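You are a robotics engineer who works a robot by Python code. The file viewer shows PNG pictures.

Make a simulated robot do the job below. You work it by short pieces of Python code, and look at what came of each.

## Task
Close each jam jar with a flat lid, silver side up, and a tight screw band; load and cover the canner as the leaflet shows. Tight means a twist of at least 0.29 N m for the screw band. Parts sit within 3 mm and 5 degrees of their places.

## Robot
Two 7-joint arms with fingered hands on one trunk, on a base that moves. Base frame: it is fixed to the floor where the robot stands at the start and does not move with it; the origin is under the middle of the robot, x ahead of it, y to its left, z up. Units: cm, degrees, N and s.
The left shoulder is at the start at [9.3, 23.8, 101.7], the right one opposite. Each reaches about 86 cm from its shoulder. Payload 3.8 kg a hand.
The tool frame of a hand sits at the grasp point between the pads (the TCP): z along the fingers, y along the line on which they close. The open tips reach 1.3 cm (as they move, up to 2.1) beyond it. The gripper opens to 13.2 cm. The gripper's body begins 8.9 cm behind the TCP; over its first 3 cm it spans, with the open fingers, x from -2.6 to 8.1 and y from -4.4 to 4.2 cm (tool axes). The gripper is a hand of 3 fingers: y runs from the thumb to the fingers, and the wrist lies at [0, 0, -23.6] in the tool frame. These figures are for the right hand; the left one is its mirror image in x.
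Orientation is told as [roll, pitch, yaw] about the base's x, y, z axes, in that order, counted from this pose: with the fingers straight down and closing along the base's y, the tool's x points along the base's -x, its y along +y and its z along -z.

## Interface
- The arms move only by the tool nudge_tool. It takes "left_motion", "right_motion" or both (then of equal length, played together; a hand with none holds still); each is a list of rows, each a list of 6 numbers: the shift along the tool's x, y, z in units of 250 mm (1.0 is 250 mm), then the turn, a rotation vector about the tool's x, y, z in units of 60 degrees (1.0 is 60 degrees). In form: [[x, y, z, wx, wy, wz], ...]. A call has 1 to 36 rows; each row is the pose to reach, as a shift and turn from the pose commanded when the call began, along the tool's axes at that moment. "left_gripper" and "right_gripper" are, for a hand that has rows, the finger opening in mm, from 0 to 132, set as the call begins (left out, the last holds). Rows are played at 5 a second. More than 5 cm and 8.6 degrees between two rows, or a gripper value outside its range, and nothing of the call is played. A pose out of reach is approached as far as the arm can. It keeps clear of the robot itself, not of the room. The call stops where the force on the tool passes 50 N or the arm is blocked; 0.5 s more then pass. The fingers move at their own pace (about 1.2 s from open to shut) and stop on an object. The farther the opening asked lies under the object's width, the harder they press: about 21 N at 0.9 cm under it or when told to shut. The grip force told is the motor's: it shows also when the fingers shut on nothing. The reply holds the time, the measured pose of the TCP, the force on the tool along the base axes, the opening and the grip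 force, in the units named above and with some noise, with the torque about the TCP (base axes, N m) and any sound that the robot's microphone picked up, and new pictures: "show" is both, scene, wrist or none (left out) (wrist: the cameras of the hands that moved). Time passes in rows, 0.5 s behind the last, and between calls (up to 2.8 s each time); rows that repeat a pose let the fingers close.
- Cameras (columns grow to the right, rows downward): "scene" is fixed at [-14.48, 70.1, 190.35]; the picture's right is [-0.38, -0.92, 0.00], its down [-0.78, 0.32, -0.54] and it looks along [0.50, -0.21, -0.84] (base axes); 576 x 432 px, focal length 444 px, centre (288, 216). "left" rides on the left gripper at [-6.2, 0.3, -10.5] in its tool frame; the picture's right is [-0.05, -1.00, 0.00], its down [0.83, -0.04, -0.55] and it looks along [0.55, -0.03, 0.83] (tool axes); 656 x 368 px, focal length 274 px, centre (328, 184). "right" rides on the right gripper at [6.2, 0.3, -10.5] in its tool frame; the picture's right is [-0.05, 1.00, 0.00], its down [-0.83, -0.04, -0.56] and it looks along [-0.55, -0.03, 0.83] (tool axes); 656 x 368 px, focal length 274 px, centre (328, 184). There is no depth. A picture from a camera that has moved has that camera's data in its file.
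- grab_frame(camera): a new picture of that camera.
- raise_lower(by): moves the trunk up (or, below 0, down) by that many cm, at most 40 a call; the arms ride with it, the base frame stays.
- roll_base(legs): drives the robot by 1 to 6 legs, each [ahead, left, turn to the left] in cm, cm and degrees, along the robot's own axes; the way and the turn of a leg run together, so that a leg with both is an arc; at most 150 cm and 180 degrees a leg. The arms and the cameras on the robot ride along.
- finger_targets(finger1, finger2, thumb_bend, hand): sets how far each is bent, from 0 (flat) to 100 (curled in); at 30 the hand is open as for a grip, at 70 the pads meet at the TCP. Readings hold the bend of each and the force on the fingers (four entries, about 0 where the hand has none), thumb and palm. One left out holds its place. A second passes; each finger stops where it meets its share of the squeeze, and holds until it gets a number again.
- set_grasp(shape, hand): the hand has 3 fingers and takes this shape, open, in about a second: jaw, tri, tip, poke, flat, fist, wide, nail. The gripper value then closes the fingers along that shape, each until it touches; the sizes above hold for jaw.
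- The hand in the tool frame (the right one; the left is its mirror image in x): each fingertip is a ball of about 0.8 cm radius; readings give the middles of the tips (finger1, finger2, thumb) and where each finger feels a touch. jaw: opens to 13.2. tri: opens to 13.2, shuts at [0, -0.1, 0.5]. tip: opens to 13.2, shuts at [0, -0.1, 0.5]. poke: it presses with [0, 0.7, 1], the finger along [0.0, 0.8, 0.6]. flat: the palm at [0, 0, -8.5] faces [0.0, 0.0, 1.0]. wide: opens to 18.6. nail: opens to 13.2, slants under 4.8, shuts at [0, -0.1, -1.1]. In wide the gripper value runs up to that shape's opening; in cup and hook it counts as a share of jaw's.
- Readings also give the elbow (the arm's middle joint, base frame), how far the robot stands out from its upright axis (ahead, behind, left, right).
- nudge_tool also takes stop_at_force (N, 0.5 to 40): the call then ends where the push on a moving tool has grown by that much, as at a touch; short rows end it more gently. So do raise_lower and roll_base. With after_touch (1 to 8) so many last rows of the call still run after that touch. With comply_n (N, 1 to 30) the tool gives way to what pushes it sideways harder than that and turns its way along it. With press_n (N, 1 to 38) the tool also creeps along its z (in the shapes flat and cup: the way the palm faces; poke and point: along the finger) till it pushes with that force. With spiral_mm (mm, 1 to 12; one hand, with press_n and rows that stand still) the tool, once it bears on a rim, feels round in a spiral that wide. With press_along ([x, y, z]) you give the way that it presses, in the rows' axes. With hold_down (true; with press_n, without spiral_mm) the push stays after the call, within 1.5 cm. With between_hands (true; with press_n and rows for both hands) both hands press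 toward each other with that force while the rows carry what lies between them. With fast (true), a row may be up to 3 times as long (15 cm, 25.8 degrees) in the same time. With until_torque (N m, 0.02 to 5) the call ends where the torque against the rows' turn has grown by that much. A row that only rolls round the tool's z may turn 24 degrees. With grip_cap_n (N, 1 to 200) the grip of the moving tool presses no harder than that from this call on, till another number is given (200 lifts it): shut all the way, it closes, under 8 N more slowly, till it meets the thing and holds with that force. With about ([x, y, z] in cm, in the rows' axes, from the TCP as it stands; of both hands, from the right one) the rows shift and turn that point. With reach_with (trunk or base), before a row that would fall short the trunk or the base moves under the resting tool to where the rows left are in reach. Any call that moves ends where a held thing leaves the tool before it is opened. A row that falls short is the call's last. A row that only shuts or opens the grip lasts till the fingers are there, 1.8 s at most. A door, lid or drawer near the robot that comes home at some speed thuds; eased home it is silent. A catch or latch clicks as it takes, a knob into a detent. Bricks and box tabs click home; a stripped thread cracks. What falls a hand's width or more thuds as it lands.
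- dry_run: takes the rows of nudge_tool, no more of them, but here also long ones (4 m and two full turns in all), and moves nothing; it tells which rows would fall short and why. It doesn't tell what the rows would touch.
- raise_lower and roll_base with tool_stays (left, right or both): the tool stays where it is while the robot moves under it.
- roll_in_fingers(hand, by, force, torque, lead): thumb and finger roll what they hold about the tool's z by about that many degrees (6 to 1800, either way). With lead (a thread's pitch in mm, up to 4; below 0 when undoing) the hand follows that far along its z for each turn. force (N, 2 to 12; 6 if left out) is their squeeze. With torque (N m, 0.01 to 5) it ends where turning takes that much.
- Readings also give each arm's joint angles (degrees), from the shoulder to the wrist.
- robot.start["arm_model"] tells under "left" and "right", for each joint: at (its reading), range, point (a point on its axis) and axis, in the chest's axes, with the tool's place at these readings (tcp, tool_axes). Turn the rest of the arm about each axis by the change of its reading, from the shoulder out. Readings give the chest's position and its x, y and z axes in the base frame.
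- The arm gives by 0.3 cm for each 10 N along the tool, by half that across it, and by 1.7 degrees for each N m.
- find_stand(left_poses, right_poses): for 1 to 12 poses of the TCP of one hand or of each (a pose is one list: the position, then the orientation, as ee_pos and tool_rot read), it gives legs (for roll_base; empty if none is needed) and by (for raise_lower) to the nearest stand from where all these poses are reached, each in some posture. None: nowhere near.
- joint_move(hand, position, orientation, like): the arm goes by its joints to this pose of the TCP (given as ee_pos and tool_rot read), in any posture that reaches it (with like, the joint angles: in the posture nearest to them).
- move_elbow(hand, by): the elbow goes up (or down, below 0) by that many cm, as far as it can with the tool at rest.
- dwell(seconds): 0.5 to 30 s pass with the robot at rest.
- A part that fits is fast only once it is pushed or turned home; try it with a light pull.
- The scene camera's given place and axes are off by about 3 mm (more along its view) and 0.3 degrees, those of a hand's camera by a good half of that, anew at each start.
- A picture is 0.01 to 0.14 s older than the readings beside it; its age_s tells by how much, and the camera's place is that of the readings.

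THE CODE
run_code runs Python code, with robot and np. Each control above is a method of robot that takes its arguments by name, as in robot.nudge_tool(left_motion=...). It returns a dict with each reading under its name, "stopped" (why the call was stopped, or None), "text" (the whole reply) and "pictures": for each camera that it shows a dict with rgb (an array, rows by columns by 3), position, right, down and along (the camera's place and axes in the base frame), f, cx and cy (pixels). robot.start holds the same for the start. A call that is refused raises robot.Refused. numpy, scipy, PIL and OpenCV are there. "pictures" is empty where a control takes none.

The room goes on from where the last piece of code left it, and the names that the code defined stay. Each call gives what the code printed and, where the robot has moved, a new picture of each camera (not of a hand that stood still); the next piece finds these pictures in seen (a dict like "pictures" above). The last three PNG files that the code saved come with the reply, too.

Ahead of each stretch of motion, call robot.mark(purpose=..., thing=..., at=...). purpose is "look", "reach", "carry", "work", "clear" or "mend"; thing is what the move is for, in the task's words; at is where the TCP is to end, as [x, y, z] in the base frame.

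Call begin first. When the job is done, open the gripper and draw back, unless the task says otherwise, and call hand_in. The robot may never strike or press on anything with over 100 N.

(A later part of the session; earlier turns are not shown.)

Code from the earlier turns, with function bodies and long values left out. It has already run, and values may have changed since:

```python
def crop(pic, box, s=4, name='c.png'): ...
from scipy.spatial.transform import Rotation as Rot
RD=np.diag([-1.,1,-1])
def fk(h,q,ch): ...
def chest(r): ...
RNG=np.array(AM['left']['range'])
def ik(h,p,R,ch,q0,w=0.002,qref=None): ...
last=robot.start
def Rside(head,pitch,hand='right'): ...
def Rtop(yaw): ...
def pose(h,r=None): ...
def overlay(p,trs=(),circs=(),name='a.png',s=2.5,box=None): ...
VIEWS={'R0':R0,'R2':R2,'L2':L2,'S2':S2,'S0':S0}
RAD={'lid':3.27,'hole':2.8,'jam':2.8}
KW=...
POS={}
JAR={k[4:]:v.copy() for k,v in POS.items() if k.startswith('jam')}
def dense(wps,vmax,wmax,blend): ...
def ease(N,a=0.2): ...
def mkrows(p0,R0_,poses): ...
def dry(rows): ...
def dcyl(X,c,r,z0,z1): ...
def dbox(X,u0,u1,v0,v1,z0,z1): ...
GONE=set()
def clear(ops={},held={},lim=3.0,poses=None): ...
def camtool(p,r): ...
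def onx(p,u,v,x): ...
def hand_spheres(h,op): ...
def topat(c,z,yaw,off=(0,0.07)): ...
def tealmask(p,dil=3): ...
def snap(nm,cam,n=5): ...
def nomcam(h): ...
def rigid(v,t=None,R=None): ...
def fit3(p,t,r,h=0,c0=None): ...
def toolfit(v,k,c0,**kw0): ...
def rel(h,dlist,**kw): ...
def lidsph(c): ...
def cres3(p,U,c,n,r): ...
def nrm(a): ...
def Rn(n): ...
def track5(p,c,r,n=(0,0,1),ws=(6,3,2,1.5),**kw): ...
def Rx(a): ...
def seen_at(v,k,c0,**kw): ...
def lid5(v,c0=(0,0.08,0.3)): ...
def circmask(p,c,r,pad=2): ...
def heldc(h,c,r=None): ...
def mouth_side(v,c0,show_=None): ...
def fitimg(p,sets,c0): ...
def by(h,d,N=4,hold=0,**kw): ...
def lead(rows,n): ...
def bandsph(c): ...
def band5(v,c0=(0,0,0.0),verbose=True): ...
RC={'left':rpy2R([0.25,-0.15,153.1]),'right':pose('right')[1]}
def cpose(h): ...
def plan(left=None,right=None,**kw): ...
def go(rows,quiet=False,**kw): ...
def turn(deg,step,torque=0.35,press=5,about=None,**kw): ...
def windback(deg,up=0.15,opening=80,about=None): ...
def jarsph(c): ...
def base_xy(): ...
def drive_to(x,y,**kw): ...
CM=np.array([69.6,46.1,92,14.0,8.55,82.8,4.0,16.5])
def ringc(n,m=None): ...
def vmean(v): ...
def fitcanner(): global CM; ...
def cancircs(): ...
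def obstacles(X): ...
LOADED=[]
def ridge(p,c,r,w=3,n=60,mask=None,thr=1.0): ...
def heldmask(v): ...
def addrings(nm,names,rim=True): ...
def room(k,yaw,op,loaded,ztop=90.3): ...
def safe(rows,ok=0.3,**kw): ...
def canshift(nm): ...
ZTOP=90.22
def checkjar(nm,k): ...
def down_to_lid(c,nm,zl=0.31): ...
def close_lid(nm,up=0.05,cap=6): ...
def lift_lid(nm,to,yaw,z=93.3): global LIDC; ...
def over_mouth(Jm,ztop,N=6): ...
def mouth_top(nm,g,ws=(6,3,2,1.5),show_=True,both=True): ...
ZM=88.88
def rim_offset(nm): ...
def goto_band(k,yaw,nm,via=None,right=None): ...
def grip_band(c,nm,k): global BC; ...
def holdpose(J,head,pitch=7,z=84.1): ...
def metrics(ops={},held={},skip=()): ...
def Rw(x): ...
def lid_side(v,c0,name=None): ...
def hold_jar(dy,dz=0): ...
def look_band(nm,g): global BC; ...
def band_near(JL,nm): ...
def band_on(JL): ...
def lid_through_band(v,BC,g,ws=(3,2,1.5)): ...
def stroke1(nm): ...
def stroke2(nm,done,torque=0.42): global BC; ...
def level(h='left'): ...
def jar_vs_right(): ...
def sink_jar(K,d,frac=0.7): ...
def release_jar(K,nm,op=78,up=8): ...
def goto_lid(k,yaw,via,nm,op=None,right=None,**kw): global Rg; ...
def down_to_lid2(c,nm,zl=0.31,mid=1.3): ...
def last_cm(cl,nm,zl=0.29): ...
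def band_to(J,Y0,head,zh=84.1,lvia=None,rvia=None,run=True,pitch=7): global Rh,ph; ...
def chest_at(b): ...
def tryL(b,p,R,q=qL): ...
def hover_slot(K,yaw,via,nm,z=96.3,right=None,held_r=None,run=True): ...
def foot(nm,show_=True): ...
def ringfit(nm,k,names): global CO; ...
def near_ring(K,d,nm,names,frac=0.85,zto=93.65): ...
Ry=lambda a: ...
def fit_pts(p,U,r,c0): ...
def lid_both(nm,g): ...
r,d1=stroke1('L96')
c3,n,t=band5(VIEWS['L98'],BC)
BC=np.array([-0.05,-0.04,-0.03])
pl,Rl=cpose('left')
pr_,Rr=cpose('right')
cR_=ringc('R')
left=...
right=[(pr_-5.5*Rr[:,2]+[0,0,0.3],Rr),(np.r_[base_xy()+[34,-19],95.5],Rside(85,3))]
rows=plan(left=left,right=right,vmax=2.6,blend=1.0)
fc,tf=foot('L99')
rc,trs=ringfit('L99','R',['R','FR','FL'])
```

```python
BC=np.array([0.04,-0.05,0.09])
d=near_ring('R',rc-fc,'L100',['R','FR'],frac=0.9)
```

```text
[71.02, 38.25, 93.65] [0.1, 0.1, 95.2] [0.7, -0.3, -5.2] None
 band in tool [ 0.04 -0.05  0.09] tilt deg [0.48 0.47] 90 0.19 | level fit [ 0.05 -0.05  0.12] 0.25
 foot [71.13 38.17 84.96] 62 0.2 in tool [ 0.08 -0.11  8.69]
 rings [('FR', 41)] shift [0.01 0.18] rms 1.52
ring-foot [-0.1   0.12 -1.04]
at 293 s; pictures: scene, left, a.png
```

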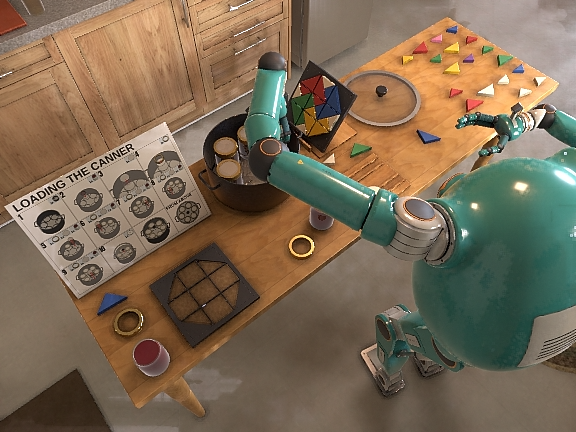

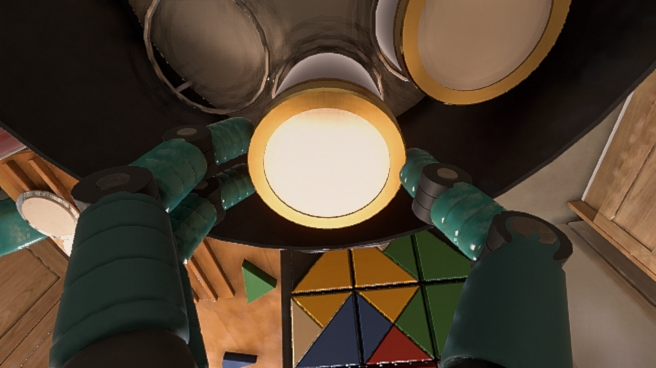

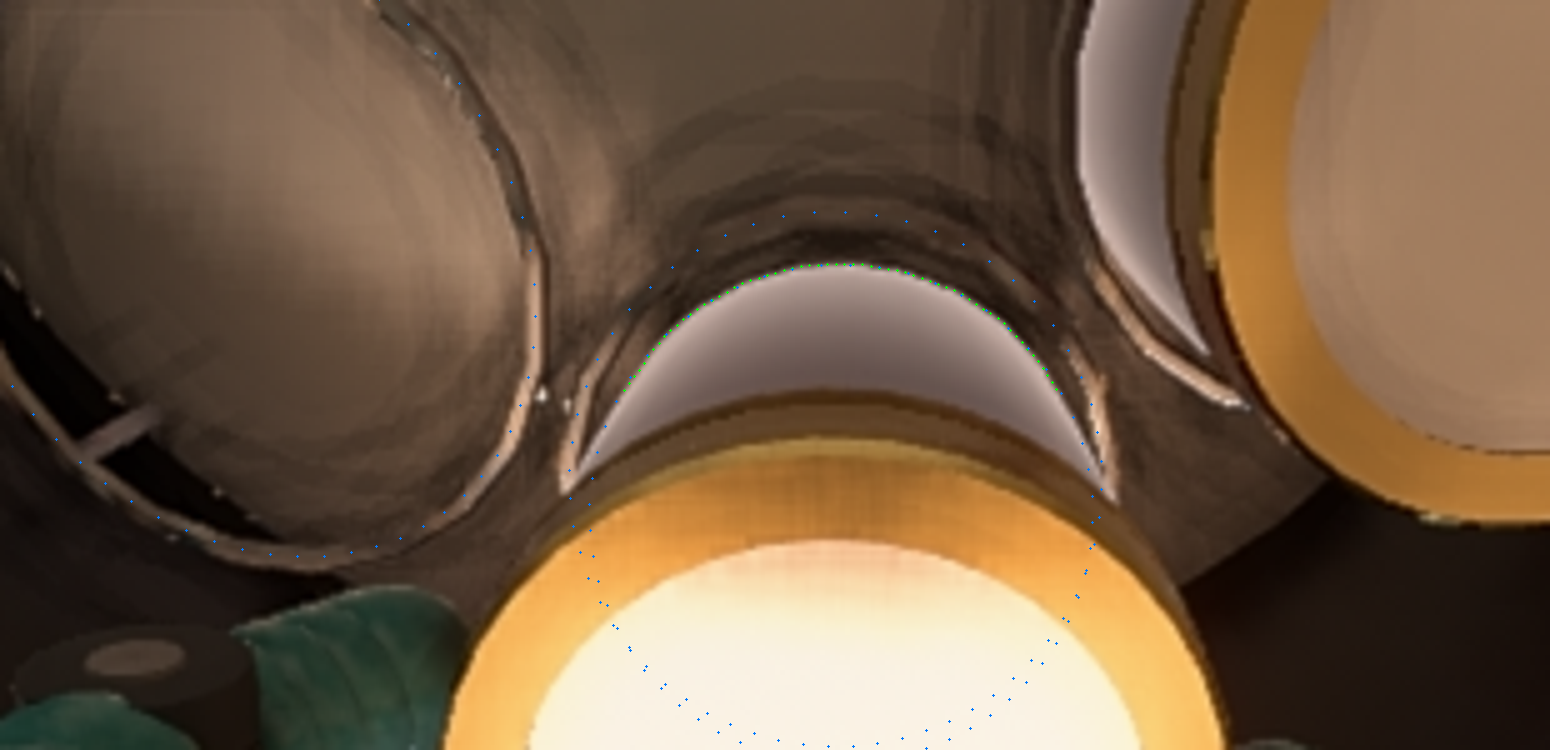

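```python
def sink_jar(K,d,frac=0.7):
    p0,Rc=cpose('left');d=np.r_[d[:2],0]*frac;dz=p0[2]-(ZTOP+BC[2]-0.6)
    zs=list(np.arange(0.5,dz-1.1,0.5));zs+=list(np.arange(zs[-1]+0.25,dz+.1,0.2))
    ps=[(p0+d+[0,0,-z],Rc) for z in zs]
    r=go({'left_motion':mkrows(p0,Rc,ps)},stop_at_force=3.5);print('jar',heldc('left',BC),heldc('left',BC+[0,0,9]),ringc(K));return r
r=sink_jar('R',np.array([-0.07,0.08]))
```

```text
t=295.4 stopped=stopped in row 11 (left hand): the force on the tool changed by as much as was asked; the commanded pose now lies on the row's line, as far along as the tool got
 left: p=[70.88, 38.15, 90.35] rot=[0.2, 0.1, 95.2] F=[0.1, -0.1, -2.8] T=[0.01, 0.05, -0.04] open=6.22 grip=21.3
   q=[94.8, 64.5, -71.8, 72.3, -86.6, 87.4, 33.7] elbow=[43.6, 49.87, 115.23]
  extra {'left_touch': [[-0.97, 3.33, 0.55], [1.16, 3.36, 0.44], [0.02, -3.51, 0.5]], "left joints allow a turn about the tool's z of": [200.0, -140.0], 'stopped in row 11 (left hand)': "the force on the tool changed by as much as was asked; the commanded pose now lies on the row's line, as far along as the tool got"}
jar [70.93 38.11 90.26] [70.9  38.1  81.26] [71.02 38.11 83.92]
at 295 s; pictures: scene, left
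```

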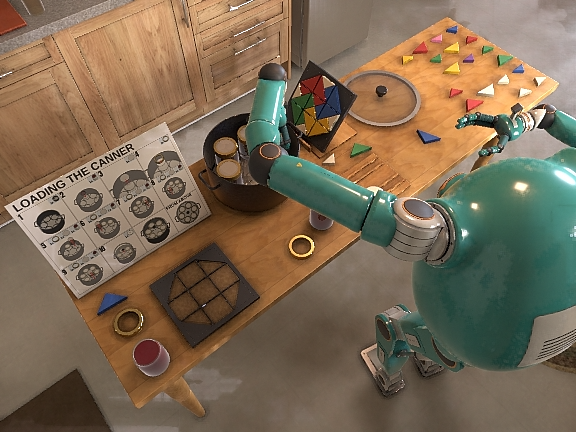

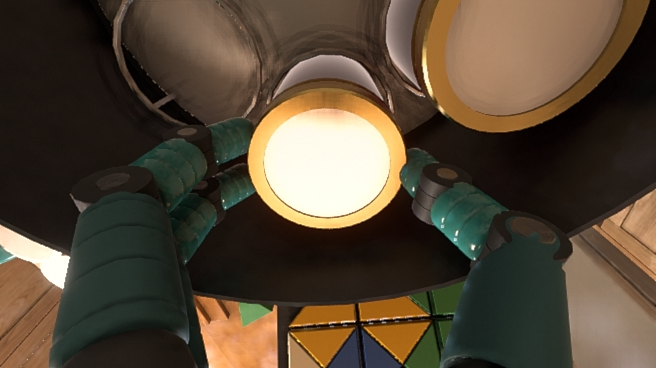

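```python
r=release_jar('R','L101');rc,trs=ringfit('L101','R',['R','FR','FL'])
```

```text
t=297.3 stopped=None
 left: p=[70.69, 38.29, 98.3] rot=[0.0, 0.1, 95.2] F=[0.7, -0.2, 0.0] T=[0.0, 0.0, 0.01] open=7.77 grip=0.1
   q=[101.6, 66.1, -69.5, 70.9, -84.4, 95.9, 33.1] elbow=[43.2, 49.48, 118.53]
  extra {"left joints allow a turn about the tool's z of": [200.0, -140.0]}
 jar R [70.91 38.13 90.22] 90 0.19 | 5dof [70.91 38.12 90.22] [-0.08 -0.98] ring [71.02 38.11 83.92]
 rings [('FR', 41)] shift [-0.05  0.01] rms 0.75
at 297 s; pictures: scene, left, a.png
```

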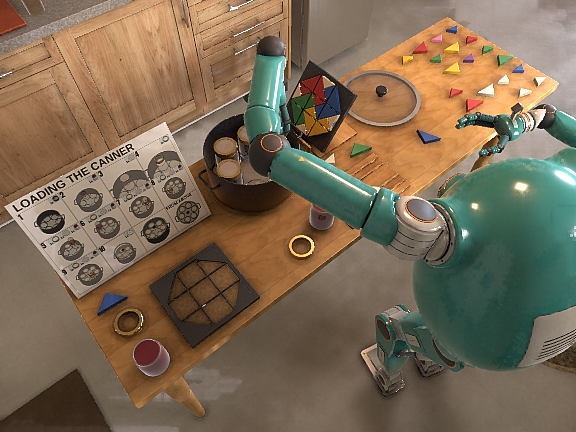

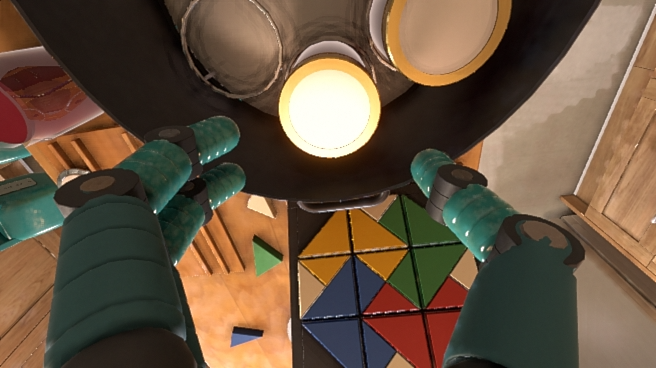

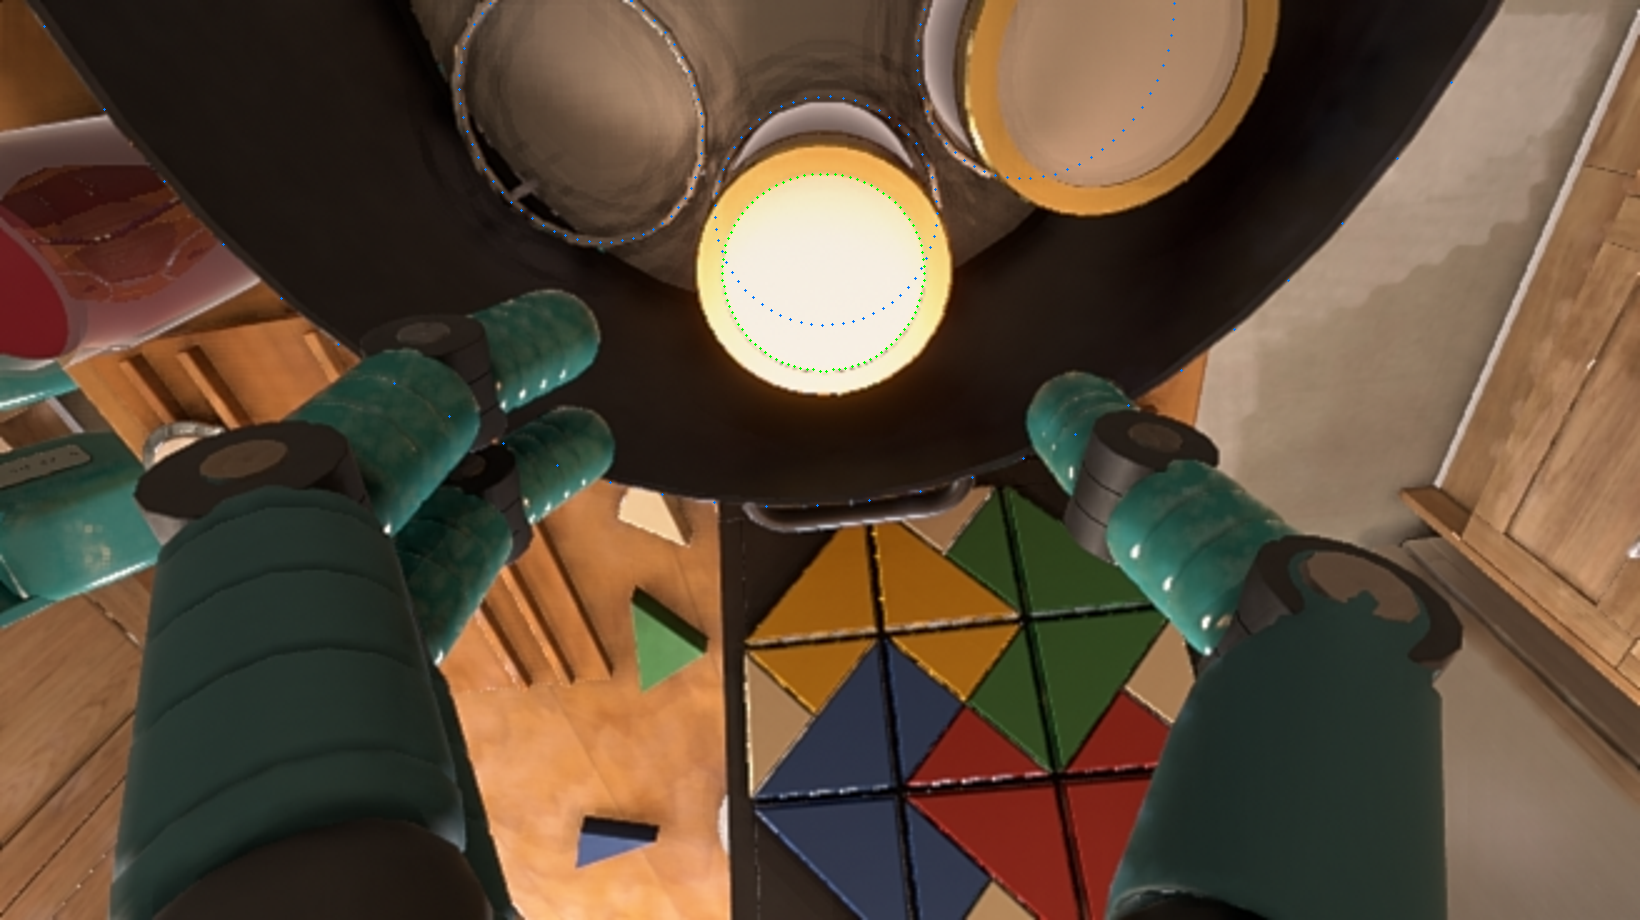

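```python
print(RNG)
cp,cR=chest(last);b0=base_xy();hd=last['robot x, y, heading'][2]
Rz=lambda a:Rot.from_euler('z',a,degrees=True).as_matrix()
def chest_at(b): return (np.r_[np.array(b)+(cp[:2]-b0),cp[2]],cR)
def follow(h,b,q,way,n=8):
    ch=chest_at(b);q=np.array(q,float)
    from scipy.spatial.transform import Slerp
    for (pa,Ra),(pb,Rb) in zip(way[:-1],way[1:]):
        S=Slerp([0,1],Rot.from_matrix([Ra,Rb]));em=0
        for s in np.linspace(0,1,n+1):
            q,e=ik(h,pa+(pb-pa)*s,S(s).as_matrix(),ch,q);em=max(em,e)
        pts=fk(h,q,ch)[2]
        print('  ',h,np.round(pb,1),np.round(q),round(em,2),'elbow',np.round(pts[3]-np.r_[b,0]))
    return q
b=np.array([6,22.]);H=np.r_[b+[38,-2],98]
FLp=POS['lid_FL']+[0,0,.4]
for roll in(90,-90,180,0):
    RL=Rside(-90,0,'left')@Rz(roll);print('roll',roll,'cam dir',np.round(-RL[:,0]),'fingers dir',np.round(RL[:,1]))
    follow('left',b,[95,40,-72,118,-97,85,120],[(FLp,Rtop(106.5)),(FLp+[0,0,8],Rtop(106.5)),(H,RL)])
RR=Rside(90,0)
qr=follow('right',b,last['right_joint angles'],[(np.r_[b+[34,-19],95.5],Rside(85,3)),(H-[0,.8,0],RR)])
J2=JAR['J2']
for y in(-90,-110,-70):
    print('yaw',y,'cam dir',np.round(Rtop(y)[:,0],2));follow('right',b,qr,[(H-[0,.8,0],RR),(np.r_[J2[:2],93],Rtop(y)),(np.r_[J2[:2],89.4],Rtop(y)),(np.r_[J2[:2]-[2,8],93],Rside(75,40)),holdpose(J2,75,7,84.3)])
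```

```text
[[ -66.  170.]
 [ -23.  147.]
 [-147.  147.]
 [   2.  144.]
 [-164.  164.]
 [-115.  115.]
 [-172.  172.]]
roll 90 cam dir [-1. -0.  0.] fingers dir [0. 0. 1.]
   left [43.8 21.2 90.2] [101.  36. -72. 112. -92.  91. 113.] 0.0 elbow [ 38.  29. 113.]
   left [44. 20. 98.] [ 42.  50. -34. 120. -54.  35. 112.] 0.0 elbow [20. 45. 93.]
roll -90 cam dir [1. 0. 0.] fingers dir [ 0.  0. -1.]
   left [43.8 21.2 90.2] [101.  36. -72. 112. -92.  91. 113.] 0.0 elbow [ 38.  29. 113.]
   left [44. 20. 98.] [  70.   67.  -73.  121. -164.  -23.   50.] 0.01 elbow [ 26.  48. 107.]
roll 180 cam dir [-0. -0. -1.] fingers dir [-1. -0.  0.]
   left [43.8 21.2 90.2] [101.  36. -72. 112. -92.  91. 113.] 0.0 elbow [ 38.  29. 113.]
   left [44. 20. 98.] [ 38.  44. -28. 120. -61.  41.  27.] 0.0 elbow [19. 43. 91.]
roll 0 cam dir [-0. -0.  1.] fingers dir [1. 0. 0.]
   left [43.8 21.2 90.2] [101.  36. -72. 112. -92.  91. 113.] 0.0 elbow [ 38.  29. 113.]
   left [44. 20. 98.] [ 56.  62. -54. 120. -19.  24. 172.] 0.0 elbow [ 24.  48. 101.]
   right [44.  19.2 98. ] [ 34.  51. -24. 120. 129. -43.  20.] 0.0 elbow [ 17. -47.  93.]
yaw -90 cam dir [-0.  1.  0.]
   right [45.5 34.  93. ] [109.  18. -70.  89.  89. -94.  94.] 0.0 elbow [ 38. -18. 115.]
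   right [45.5 34.  89.4] [106.  17. -73.  89.  86. -91.  93.] 0.0 elbow [ 38. -18. 113.]
   right [43.5 26.  93. ] [ 70.  54. -54. 135.  60. -53. 109.] 0.0 elbow [ 30. -43. 103.]
   right [45.6 33.4 84.4] [ 50.  40. -64. 111.  40.  -4.  94.] 0.0 elbow [ 24. -39.  91.]
yaw -110 cam dir [0.34 0.94 0.  ]
   right [45.5 34.  93. ] [107.  17. -67.  89.  87. -96. 113.] 0.0 elbow [ 38. -18. 113.]
   right [45.5 34.  89.4] [104.  16. -70.  89.  84. -94. 113.] 0.0 elbow [ 38. -18. 111.]
   right [43.5 26.  93. ] [ 70.  54. -54. 135.  60. -53. 109.] 0.0 elbow [ 30. -43. 103.]
   right [45.6 33.4 84.4] [ 50.  40. -64. 111.  40.  -4.  94.] 0.0 elbow [ 24. -39.  91.]
yaw -70 cam dir [-0.34  0.94  0.  ]
   right [45.5 34.  93. ] [110.  18. -71.  89.  90. -93.  74.] 0.0 elbow [ 38. -18. 115.]
   right [45.5 34.  89.4] [107.  17. -74.  89.  87. -90.  74.] 0.0 elbow [ 38. -18. 113.]
   right [43.5 26.  93. ] [ 69.  54. -53. 135.  60. -54. 109.] 0.0 elbow [ 30. -43. 103.]
   right [45.6 33.4 84.4] [ 50.  40. -64. 111.  42.  -4.  92.] 0.0 elbow [ 24. -39.  91.]
at 297 s; pictures: none, as the robot has not moved
```

```python
c=POS['lid_FL']
robot.mark(purpose='reach',thing='flat lid (upside down)',at=[float(c[0]),float(c[1]),82.2])
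rows=plan(left=[(np.array([56,29,98.3]),Rtop(102)),(np.array([47,22,93.5]),Rtop(106.5)@Rx(-0.7))],vmax=3.4,blend=1.5)
ok=safe(rows);m=metrics();print({k[1]:round(float(v),1) for k,v in m.items() if v<4 or k[1]=='wrist'})
if ok and min(v for k,v in m.items() if k[1]!='wrist')>2:
    r=go(rows)
    r=drive_to(6.5,30,tool_stays='left')
    snap('L102','left');overlay(rigid(VIEWS['L102']),[],[(POS['lid_'+k],3.255) for k in('FM','FL')]+[(np.r_[JAR['J2'][:2],ZM],3.21)],s=2)
```

```text
clear left {}
 hands apart 29.4 11
{'canner': 3.6, 'wrist': 31.7}
t=299.8 stopped=None
 left: p=[47.23, 21.9, 93.47] rot=[0.3, 0.0, 106.4] F=[0.2, -0.4, 0.9] T=[0.02, -0.02, 0.0] open=7.77 grip=0.1
   q=[98.0, 69.2, -68.5, 132.5, -83.6, 87.8, 101.6] elbow=[42.08, 51.26, 118.08]
  extra {"left joints allow a turn about the tool's z of": [270.0, -70.0]}
t=305.3 stopped=None
 left: p=[47.5, 21.78, 93.65] rot=[0.4, 0.0, 106.2] F=[0.8, 0.7, 0.1] T=[0.05, 0.0, 0.04] open=7.77 grip=0.0
   q=[111.2, 25.4, -74.0, 93.3, -85.8, 89.8, 107.7] elbow=[45.15, 51.56, 117.06]
 right: p=[40.75, 11.04, 95.36] rot=[-1.5, 87.1, -96.6] F=[-0.2, -0.3, -0.5] T=[0.0, -0.01, 0.02] open=10.16 grip=0.1
   q=[4.8, 60.9, 2.8, 117.6, 144.3, -61.3, 4.3] elbow=[10.37, -22.21, 96.89]
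 base=[6.81, 29.89, 0.1] chest=[8.75, 30.15, 113.62] pitch=18.8
at 305 s; pictures: scene, right, left, a.png
```

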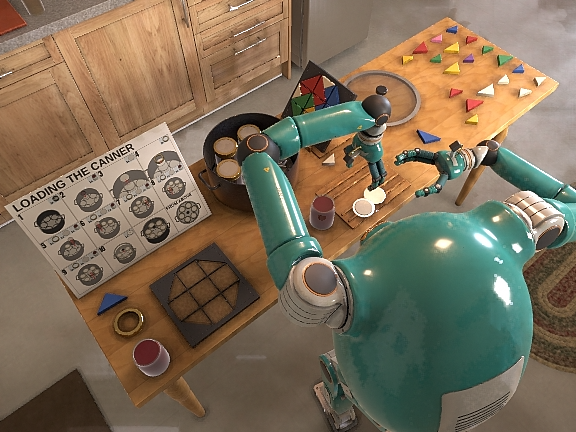

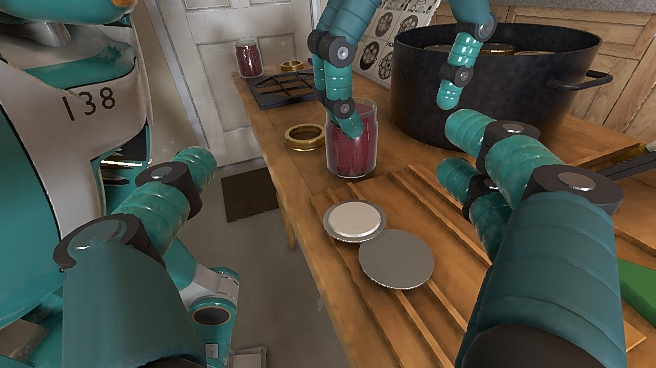

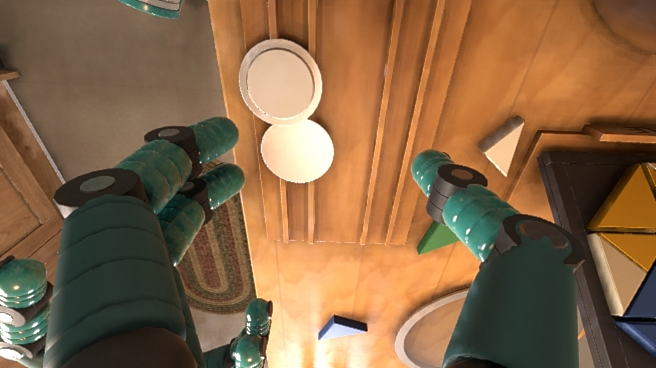

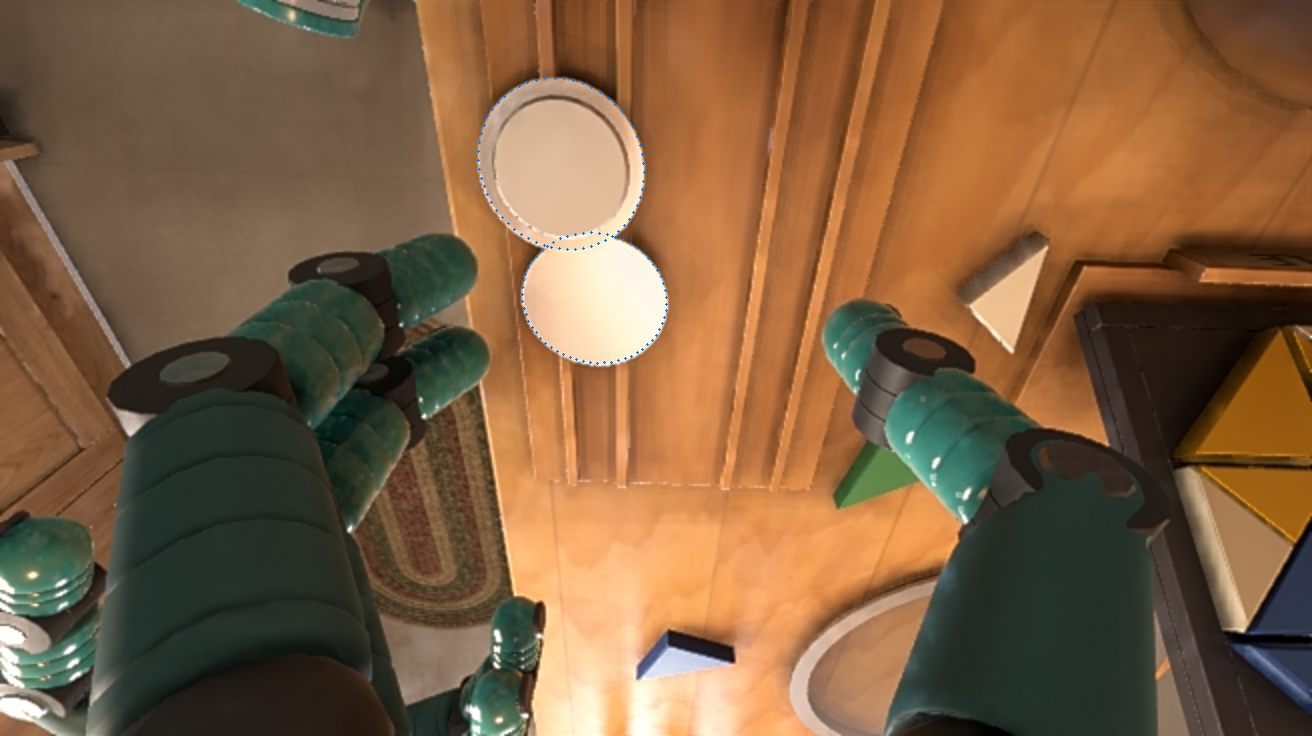

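```python
print(KW,RAD)
snap('R102','right',8)
crop(VIEWS['R102'],(310,185,450,300),s=9,name='b.png');crop(VIEWS['L102'],(225,25,350,190),s=6,name='a.png')
```

```text
{'lid': {'h': 0.07, 'ws': (5, 3, 2), 'chan': (-0.3, 0, 1), 'sign': -1}, 'hole': {'ws': (4, 2, 1.5), 'chan': (0.4, 0.6, 0), 'sign': 1}, 'jam': {'ws': (4, 2, 1.5), 'chan': (0, 1, 0), 'sign': 1}} {'lid': np.float64(3.252085465455822), 'hole': 2.785, 'jam': np.float64(2.6996388436662735)}
at 305 s; pictures: b.png, a.png
```

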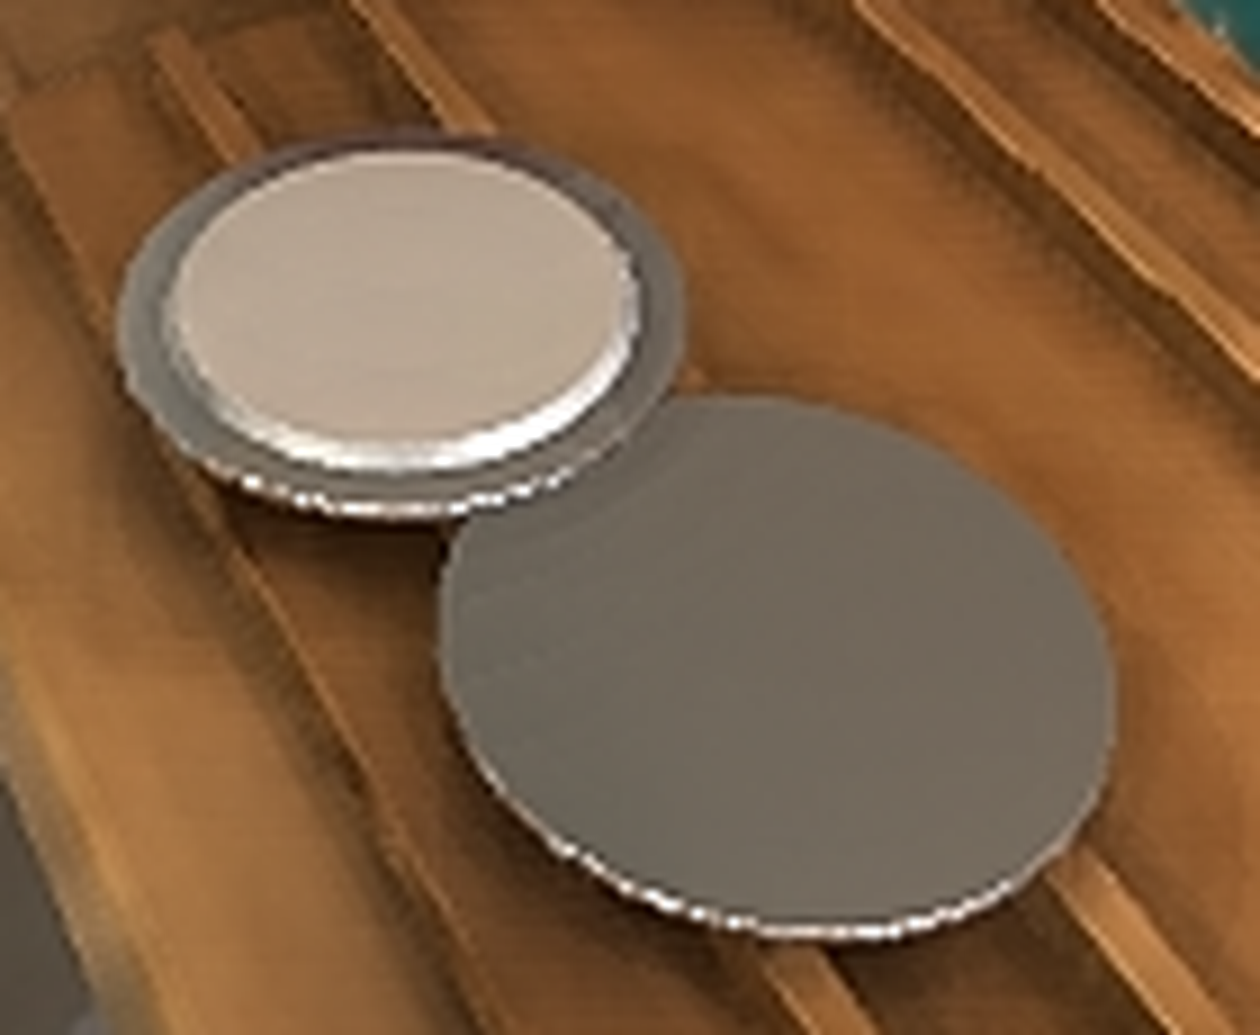

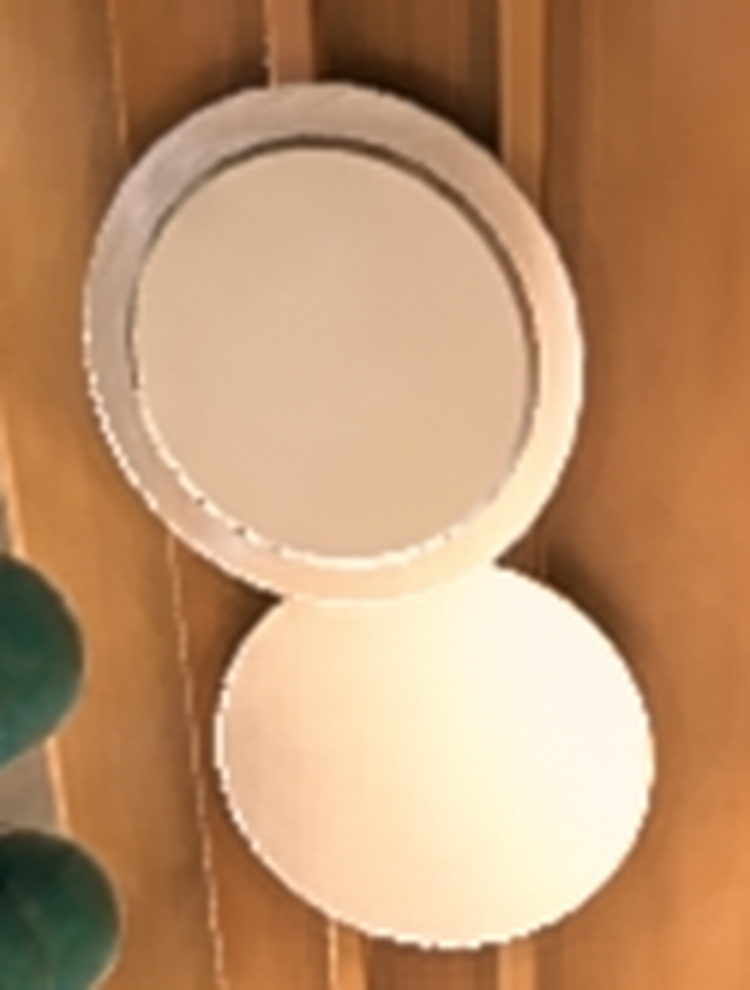

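```python
tF=track5(rigid(VIEWS['L102']),POS['lid_FL'],3.255,chan=(-0.3,0,1),sign=-1,ws=(3,2,1.5));print(tF['c'],np.degrees(tF['n_'][:2]),tF['n'],tF['rms'])
cF=np.r_[tF['c'][:2],81.83] if np.linalg.norm(tF['c']-POS['lid_FL'])<0.5 else POS['lid_FL']
Rg=Rtop(106.5)@Ry(-3.8)@Rx(-0.5)
hover=(cF-Rg@np.array([0,0.03,3.2]),Rg)
rows=plan(left=[(hover[0]+[0.5,0.2,3],Rg),hover],vmax=2.6,blend=1.2)
ok=safe(rows)
r=go(rows);snap('L103','left',8)
cl,n,t=lid5(VIEWS['L103'],pose('left')[1].T@(cF-pose('left')[0]));overlay(rigid(VIEWS['L103'],np.zeros(3),RD),[t],box=(230,40,430,260),s=4.5)
print(heldc('left',cl))
```

```text
[43.77 21.25 82.03] [-1.93  3.93] 81 0.13231539641521878
 clear left {'rack': (2.2, 5)}
 hands apart 5.8 5
t=306.7 stopped=None
 left: p=[43.66, 20.98, 84.98] rot=[0.2, -3.6, 106.2] F=[-0.2, 0.4, 0.6] T=[0.01, -0.02, 0.02] open=7.77 grip=0.0
   q=[105.6, 19.1, -81.2, 94.2, -92.1, 85.9, 113.4] elbow=[44.96, 49.16, 112.35]
  extra {"left joints allow a turn about the tool's z of": [280.0, -60.0]}
 lid in tool [-0.03 -0.01  3.02] tilt deg [-7.69  1.29] z at f1,f2,thumb [3.22 2.95 2.94] 83 0.16
[43.6  21.19 81.97]
at 307 s; pictures: scene, left, a.png
```

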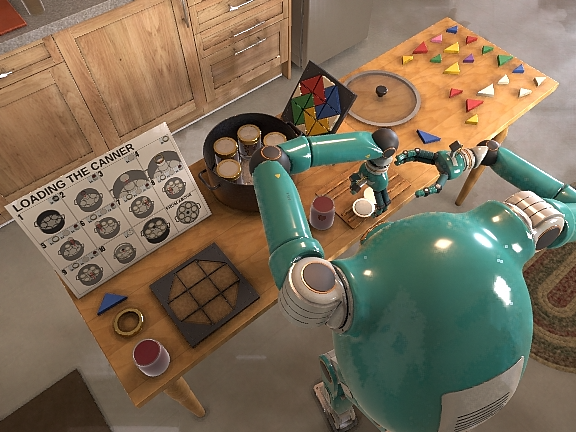

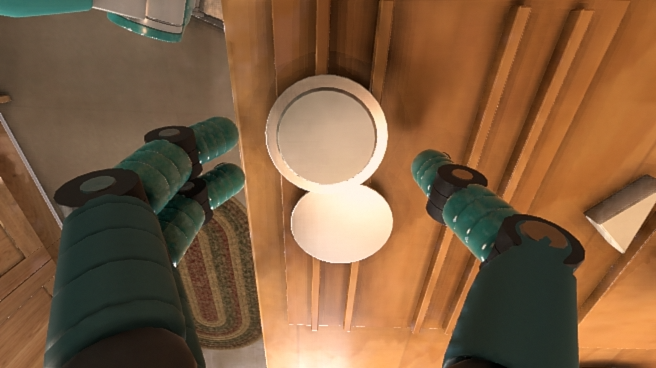

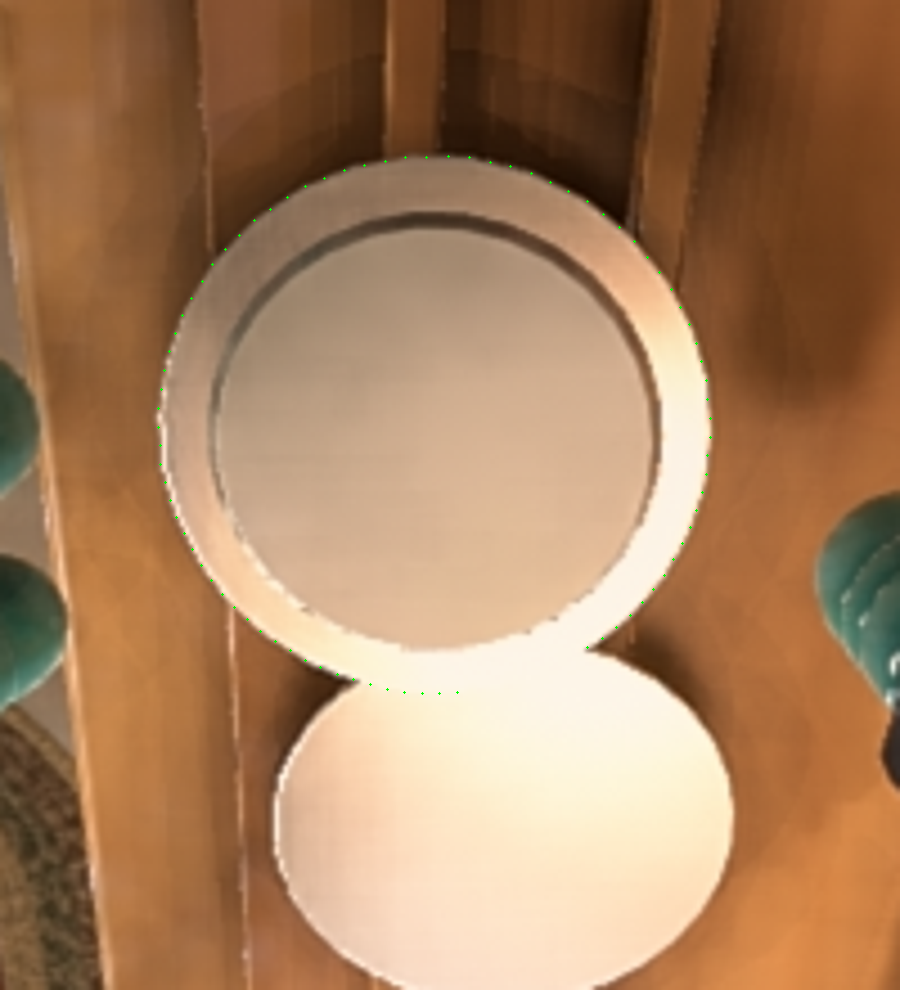

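```python
cF=heldc('left',cl);p0,Rc=cpose('left');Rm=pose('left')[1]
dR=Ry(7.3)@Rx(0.5);print('normal after',np.degrees((dR.T@n)[:2]))
pt=cF-(Rm@dR)@np.array([0,0.03,1.55])
r=go(plan(left=[(pt,Rc@dR)],N=5));snap('L104','left',8)
cl,n,t=lid5(VIEWS['L104'],(0,0.03,1.55));overlay(rigid(VIEWS['L104'],np.zeros(3),RD),[t],box=(230,40,430,260),s=4.5);print(heldc('left',cl))
print('FM in tool',pose('left')[1].T@(POS['lid_FM']-pose('left')[0]))
```

```text
normal after [-0.41  0.79]
t=308.0 stopped=None
 left: p=[43.82, 21.38, 83.44] rot=[-0.2, 3.4, 106.2] F=[0.1, 0.2, 0.0] T=[0.02, 0.02, 0.01] open=7.77 grip=0.1
   q=[102.2, 23.8, -81.6, 101.5, -98.6, 79.6, 116.0] elbow=[45.48, 52.41, 111.18]
  extra {"left joints allow a turn about the tool's z of": [280.0, -70.0]}
 lid in tool [0.11 0.17 1.52] tilt deg [0.11 0.94] z at f1,f2,thumb [1.56 1.57 1.46] 90 0.19
[43.72 21.14 81.93]
FM in tool [ 5.74 -1.13  1.92]
at 308 s; pictures: scene, left, a.png
```

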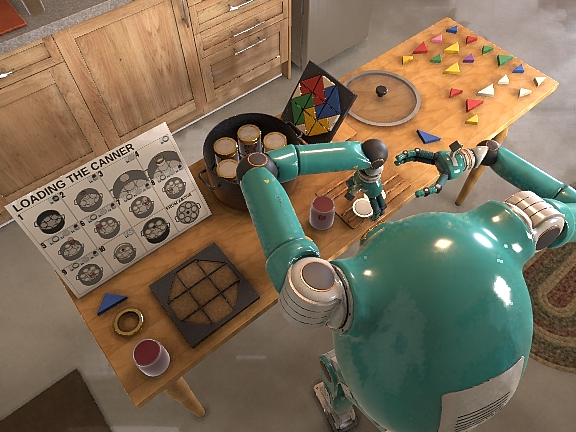

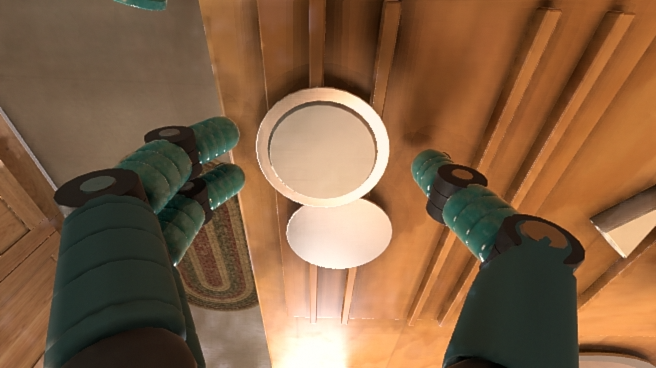

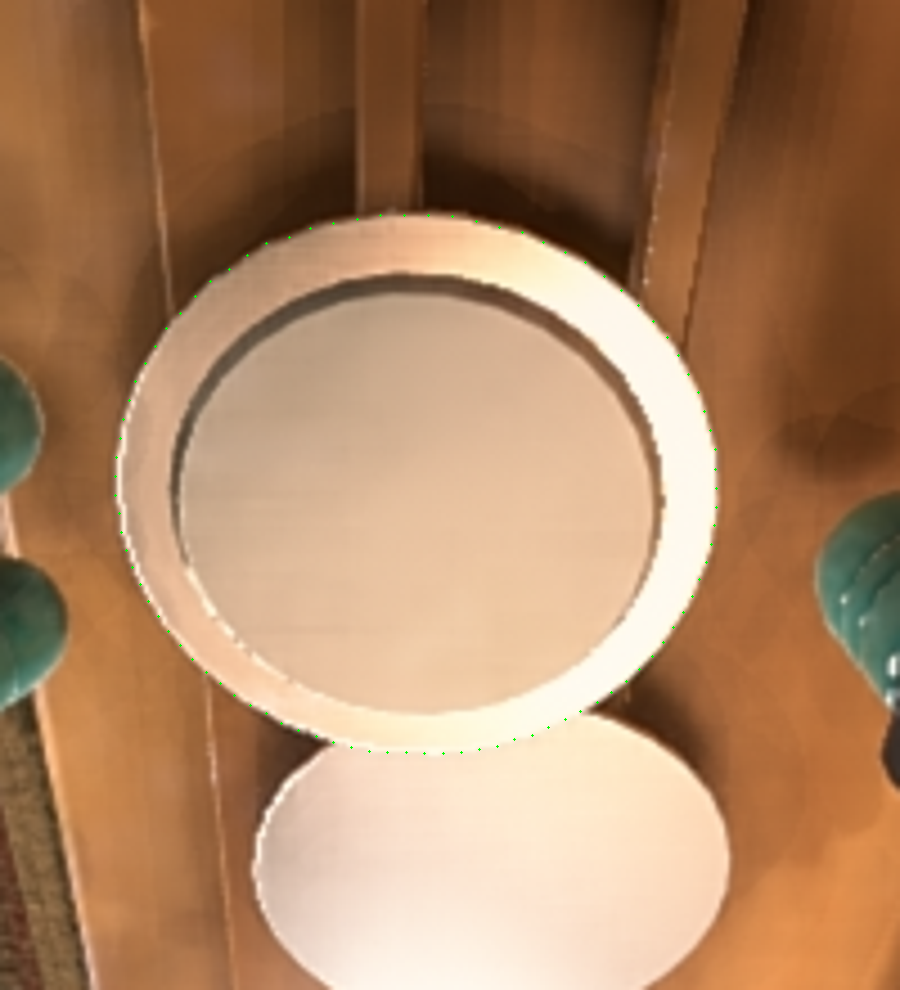

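```python
cl,n,t=last_cm(cl,'L105',zl=0.28)
```

```text
[43.83, 21.11, 82.13] [-0.1, 3.4, 106.1] [-0.2, 0.2, 1.2] [[-1.16, 4.69, 0.48], [1.15, 4.78, 0.51], [-0.03, -4.84, 0.43]] [0.0, 0.0, 0.0, 0.1, 0.8, 0.0]
 lid in tool [-0.04 -0.04  0.27] tilt deg [0.04 1.18] z at f1,f2,thumb [0.33 0.33 0.2 ] 89 0.26
at 309 s; pictures: scene, left
```

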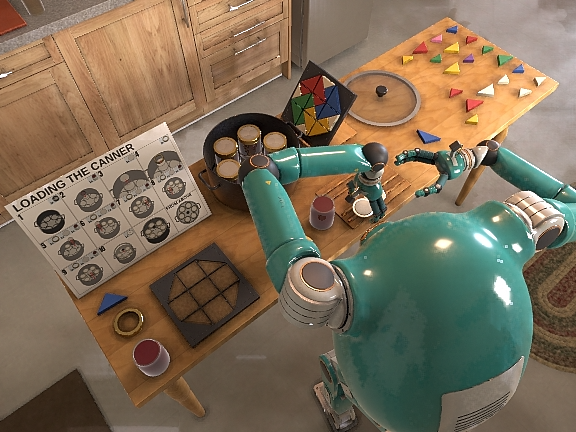

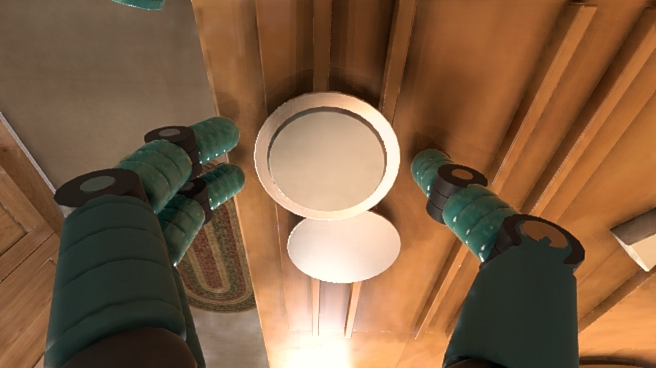

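```python
r=rel('left',[[0,-0.02,-0.08]]*5,left_gripper=60,grip_cap_n=6);print(r['left_fingertips'],r['left_finger forces'])
snap('L106','left');cl,n,t=lid5(VIEWS['L106'],(0.0,0.0,0.33))
```

```text
t=311.0 stopped=None
 left: p=[43.76, 21.1, 82.19] rot=[-0.1, 3.4, 106.1] F=[0.1, 0.4, -0.5] T=[-0.02, 0.01, 0.0] open=6.07 grip=1.0
   q=[101.2, 22.9, -82.5, 100.6, -99.7, 78.9, 116.0] elbow=[45.41, 51.8, 110.37]
  extra {'left_mean force': [0.15, 0.23, -0.15], 'left_touch': [[-0.94, 3.15, 0.39], [0.92, 3.11, 0.37], [0.04, -3.19, 0.39]], 'right_mean force': [-0.25, -0.03, 0.08], "left joints allow a turn about the tool's z of": [290.0, -70.0]}
[[-1.19, 3.77, 0.52], [1.19, 3.77, 0.47], [0.0, -3.93, 0.37]] [0.7, 0.6, 0.0, 0.1, 1.5, 0.0]
 lid in tool [-0.05 -0.01  0.3 ] tilt deg [-0.79 -0.46] z at f1,f2,thumb [0.29 0.26 0.33] 79 0.26
at 311 s; pictures: scene, left
```

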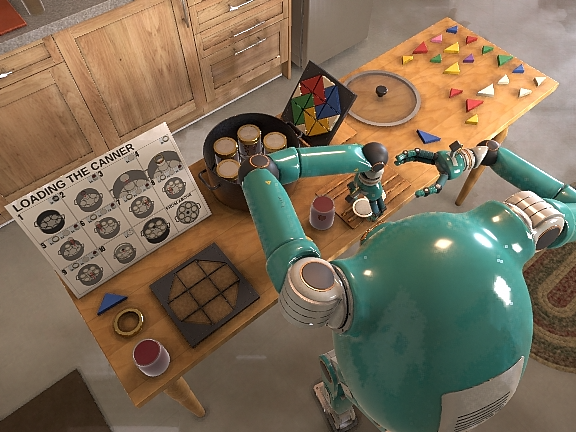

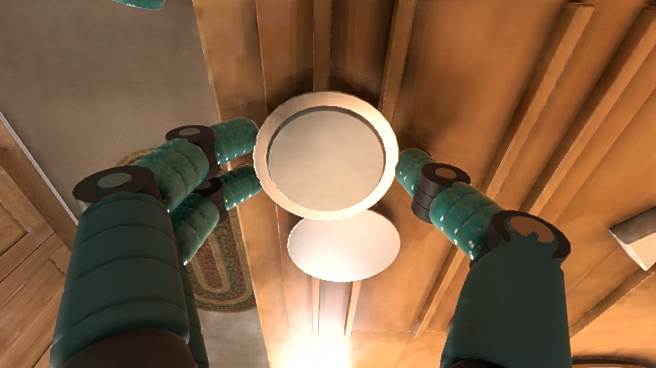

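```python
LIDC=np.array([-0.03,-0.01,0.3])
H=np.array([44.5,23.5,99.5]);RL=Rside(-90,0,'left')@Rz(90);RR=Rside(90,0)
p0,Rc=cpose('left');pr_,Rr=cpose('right')
pL=H-RL@np.array([0,0,0.38]);pR=H-RR@np.array([0,0,0.42+6.0])
left=[(p0+[0,0,6.0],Rc),(pL,RL)]
right=[(np.array([42,11.5,98]),Rside(87,1.5)),(pR,RR)]
rows=plan(left=left,right=right,vmax=1.5,wmax=6.0,blend=1.2)
ok=safe(rows,ops={'right':7.7},held={'left':lidsph(LIDC)});print(ok,len(rows['left_motion']))
print({k:round(float(v),1) for k,v in metrics(ops={'right':7.7},held={'left':lidsph(LIDC)}).items() if v<4 or k[1]=='wrist'})
print(robot.dry_run(**rows))
for (a,Ra),(b_,_) in list(zip(plan.poses['left'],plan.poses['right']))[::3]: print(a,Ra[:,2].round(2),b_)
```

```text
clear left {'table': (1.2, 1), 'rack': (-0.1, 1)}
 clear right {}
 hands apart 5.0 20
True 27
{('left', 'table'): 1.2, ('left', 'rack'): -0.1, ('left', 'J2'): 3.0, ('left', 'wrist'): 36.6, ('right', 'wrist'): 37.5}
{'stopped': None, 'text': 'every row is in reach\nleft fingertips at the last pose, as now bent (base frame): [[43.2, 23.4, 103.4], [45.6, 23.4, 103.4], [44.4, 23.5, 95.6]]\nright fingertips at the last pose, as now bent (base frame): [[50.4, 17.6, 100.8], [50.4, 17.6, 98.4], [38.5, 17.4, 99.6]]', 'every row is in reach': '', 'left fingertips at the last pose, as now bent (base frame)': [[43.2, 23.4, 103.4], [45.6, 23.4, 103.4], [44.4, 23.5, 95.6]], 'right fingertips at the last pose, as now bent (base frame)': [[50.4, 17.6, 100.8], [50.4, 17.6, 98.4], [38.5, 17.4, 99.6]], 'pictures': {}}
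[43.76 21.1  82.65] [ 0.02 -0.06 -1.  ] [40.77 11.06 95.47]
[43.76 21.1  85.28] [ 0.02 -0.06 -1.  ] [41.09 11.17 96.12]
[43.8  21.23 88.68] [-0.03 -0.12 -0.99] [41.59 11.42 97.09]
[43.91 21.67 90.5 ] [-0.15 -0.33 -0.93] [42.09 11.97 97.84]
[44.03 22.11 92.31] [-0.23 -0.54 -0.81] [42.58 12.81 98.34]
[44.15 22.55 94.1 ] [-0.25 -0.73 -0.64] [43.06 13.87 98.64]
[44.27 23.   95.91] [-0.22 -0.87 -0.43] [43.54 14.94 98.93]
[44.38 23.44 97.71] [-0.13 -0.97 -0.21] [44.02 16.01 99.21]
[44.47 23.77 99.03] [-0.04 -1.   -0.05] [44.38 16.8  99.43]
at 311 s; pictures: scene
```

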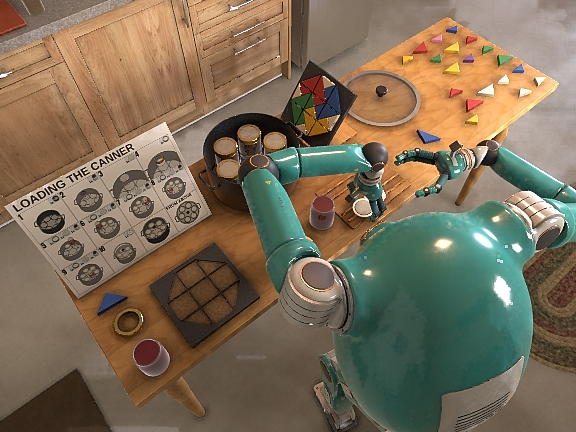

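```python
robot.mark(purpose='mend',thing='flat lid (turn it silver side up)',at=[float(x) for x in pL])
r=go(plan(left=[(p0+[0,0,5.0],Rc)],vmax=1.2));print(r['left_fingertips'],r['left_finger forces'])
snap('L107','left');cl,n,t=lid5(VIEWS['L107'],LIDC)
```

```text
t=312.5 stopped=None
 left: p=[43.82, 21.26, 87.31] rot=[-0.1, 3.4, 106.1] F=[-0.4, 0.2, 0.0] T=[-0.01, 0.02, 0.01] open=6.06 grip=0.4
   q=[105.3, 24.8, -78.2, 102.6, -94.6, 82.7, 116.4] elbow=[45.53, 52.35, 113.11]
  extra {'left_touch': [[-0.98, 3.17, 0.43], [0.89, 3.08, 0.25], [0.13, -3.24, 0.39]], "left joints allow a turn about the tool's z of": [280.0, -50.0]}
[[-1.19, 3.77, 0.52], [1.19, 3.77, 0.47], [0.0, -3.93, 0.37]] [0.8, 0.6, 0.1, 0.0, 1.4, 0.0]
 lid in tool [-0.03 -0.02  0.34] tilt deg [-1.27 -0.93] z at f1,f2,thumb [0.31 0.26 0.39] 76 0.27
at 312 s; pictures: scene, left
```

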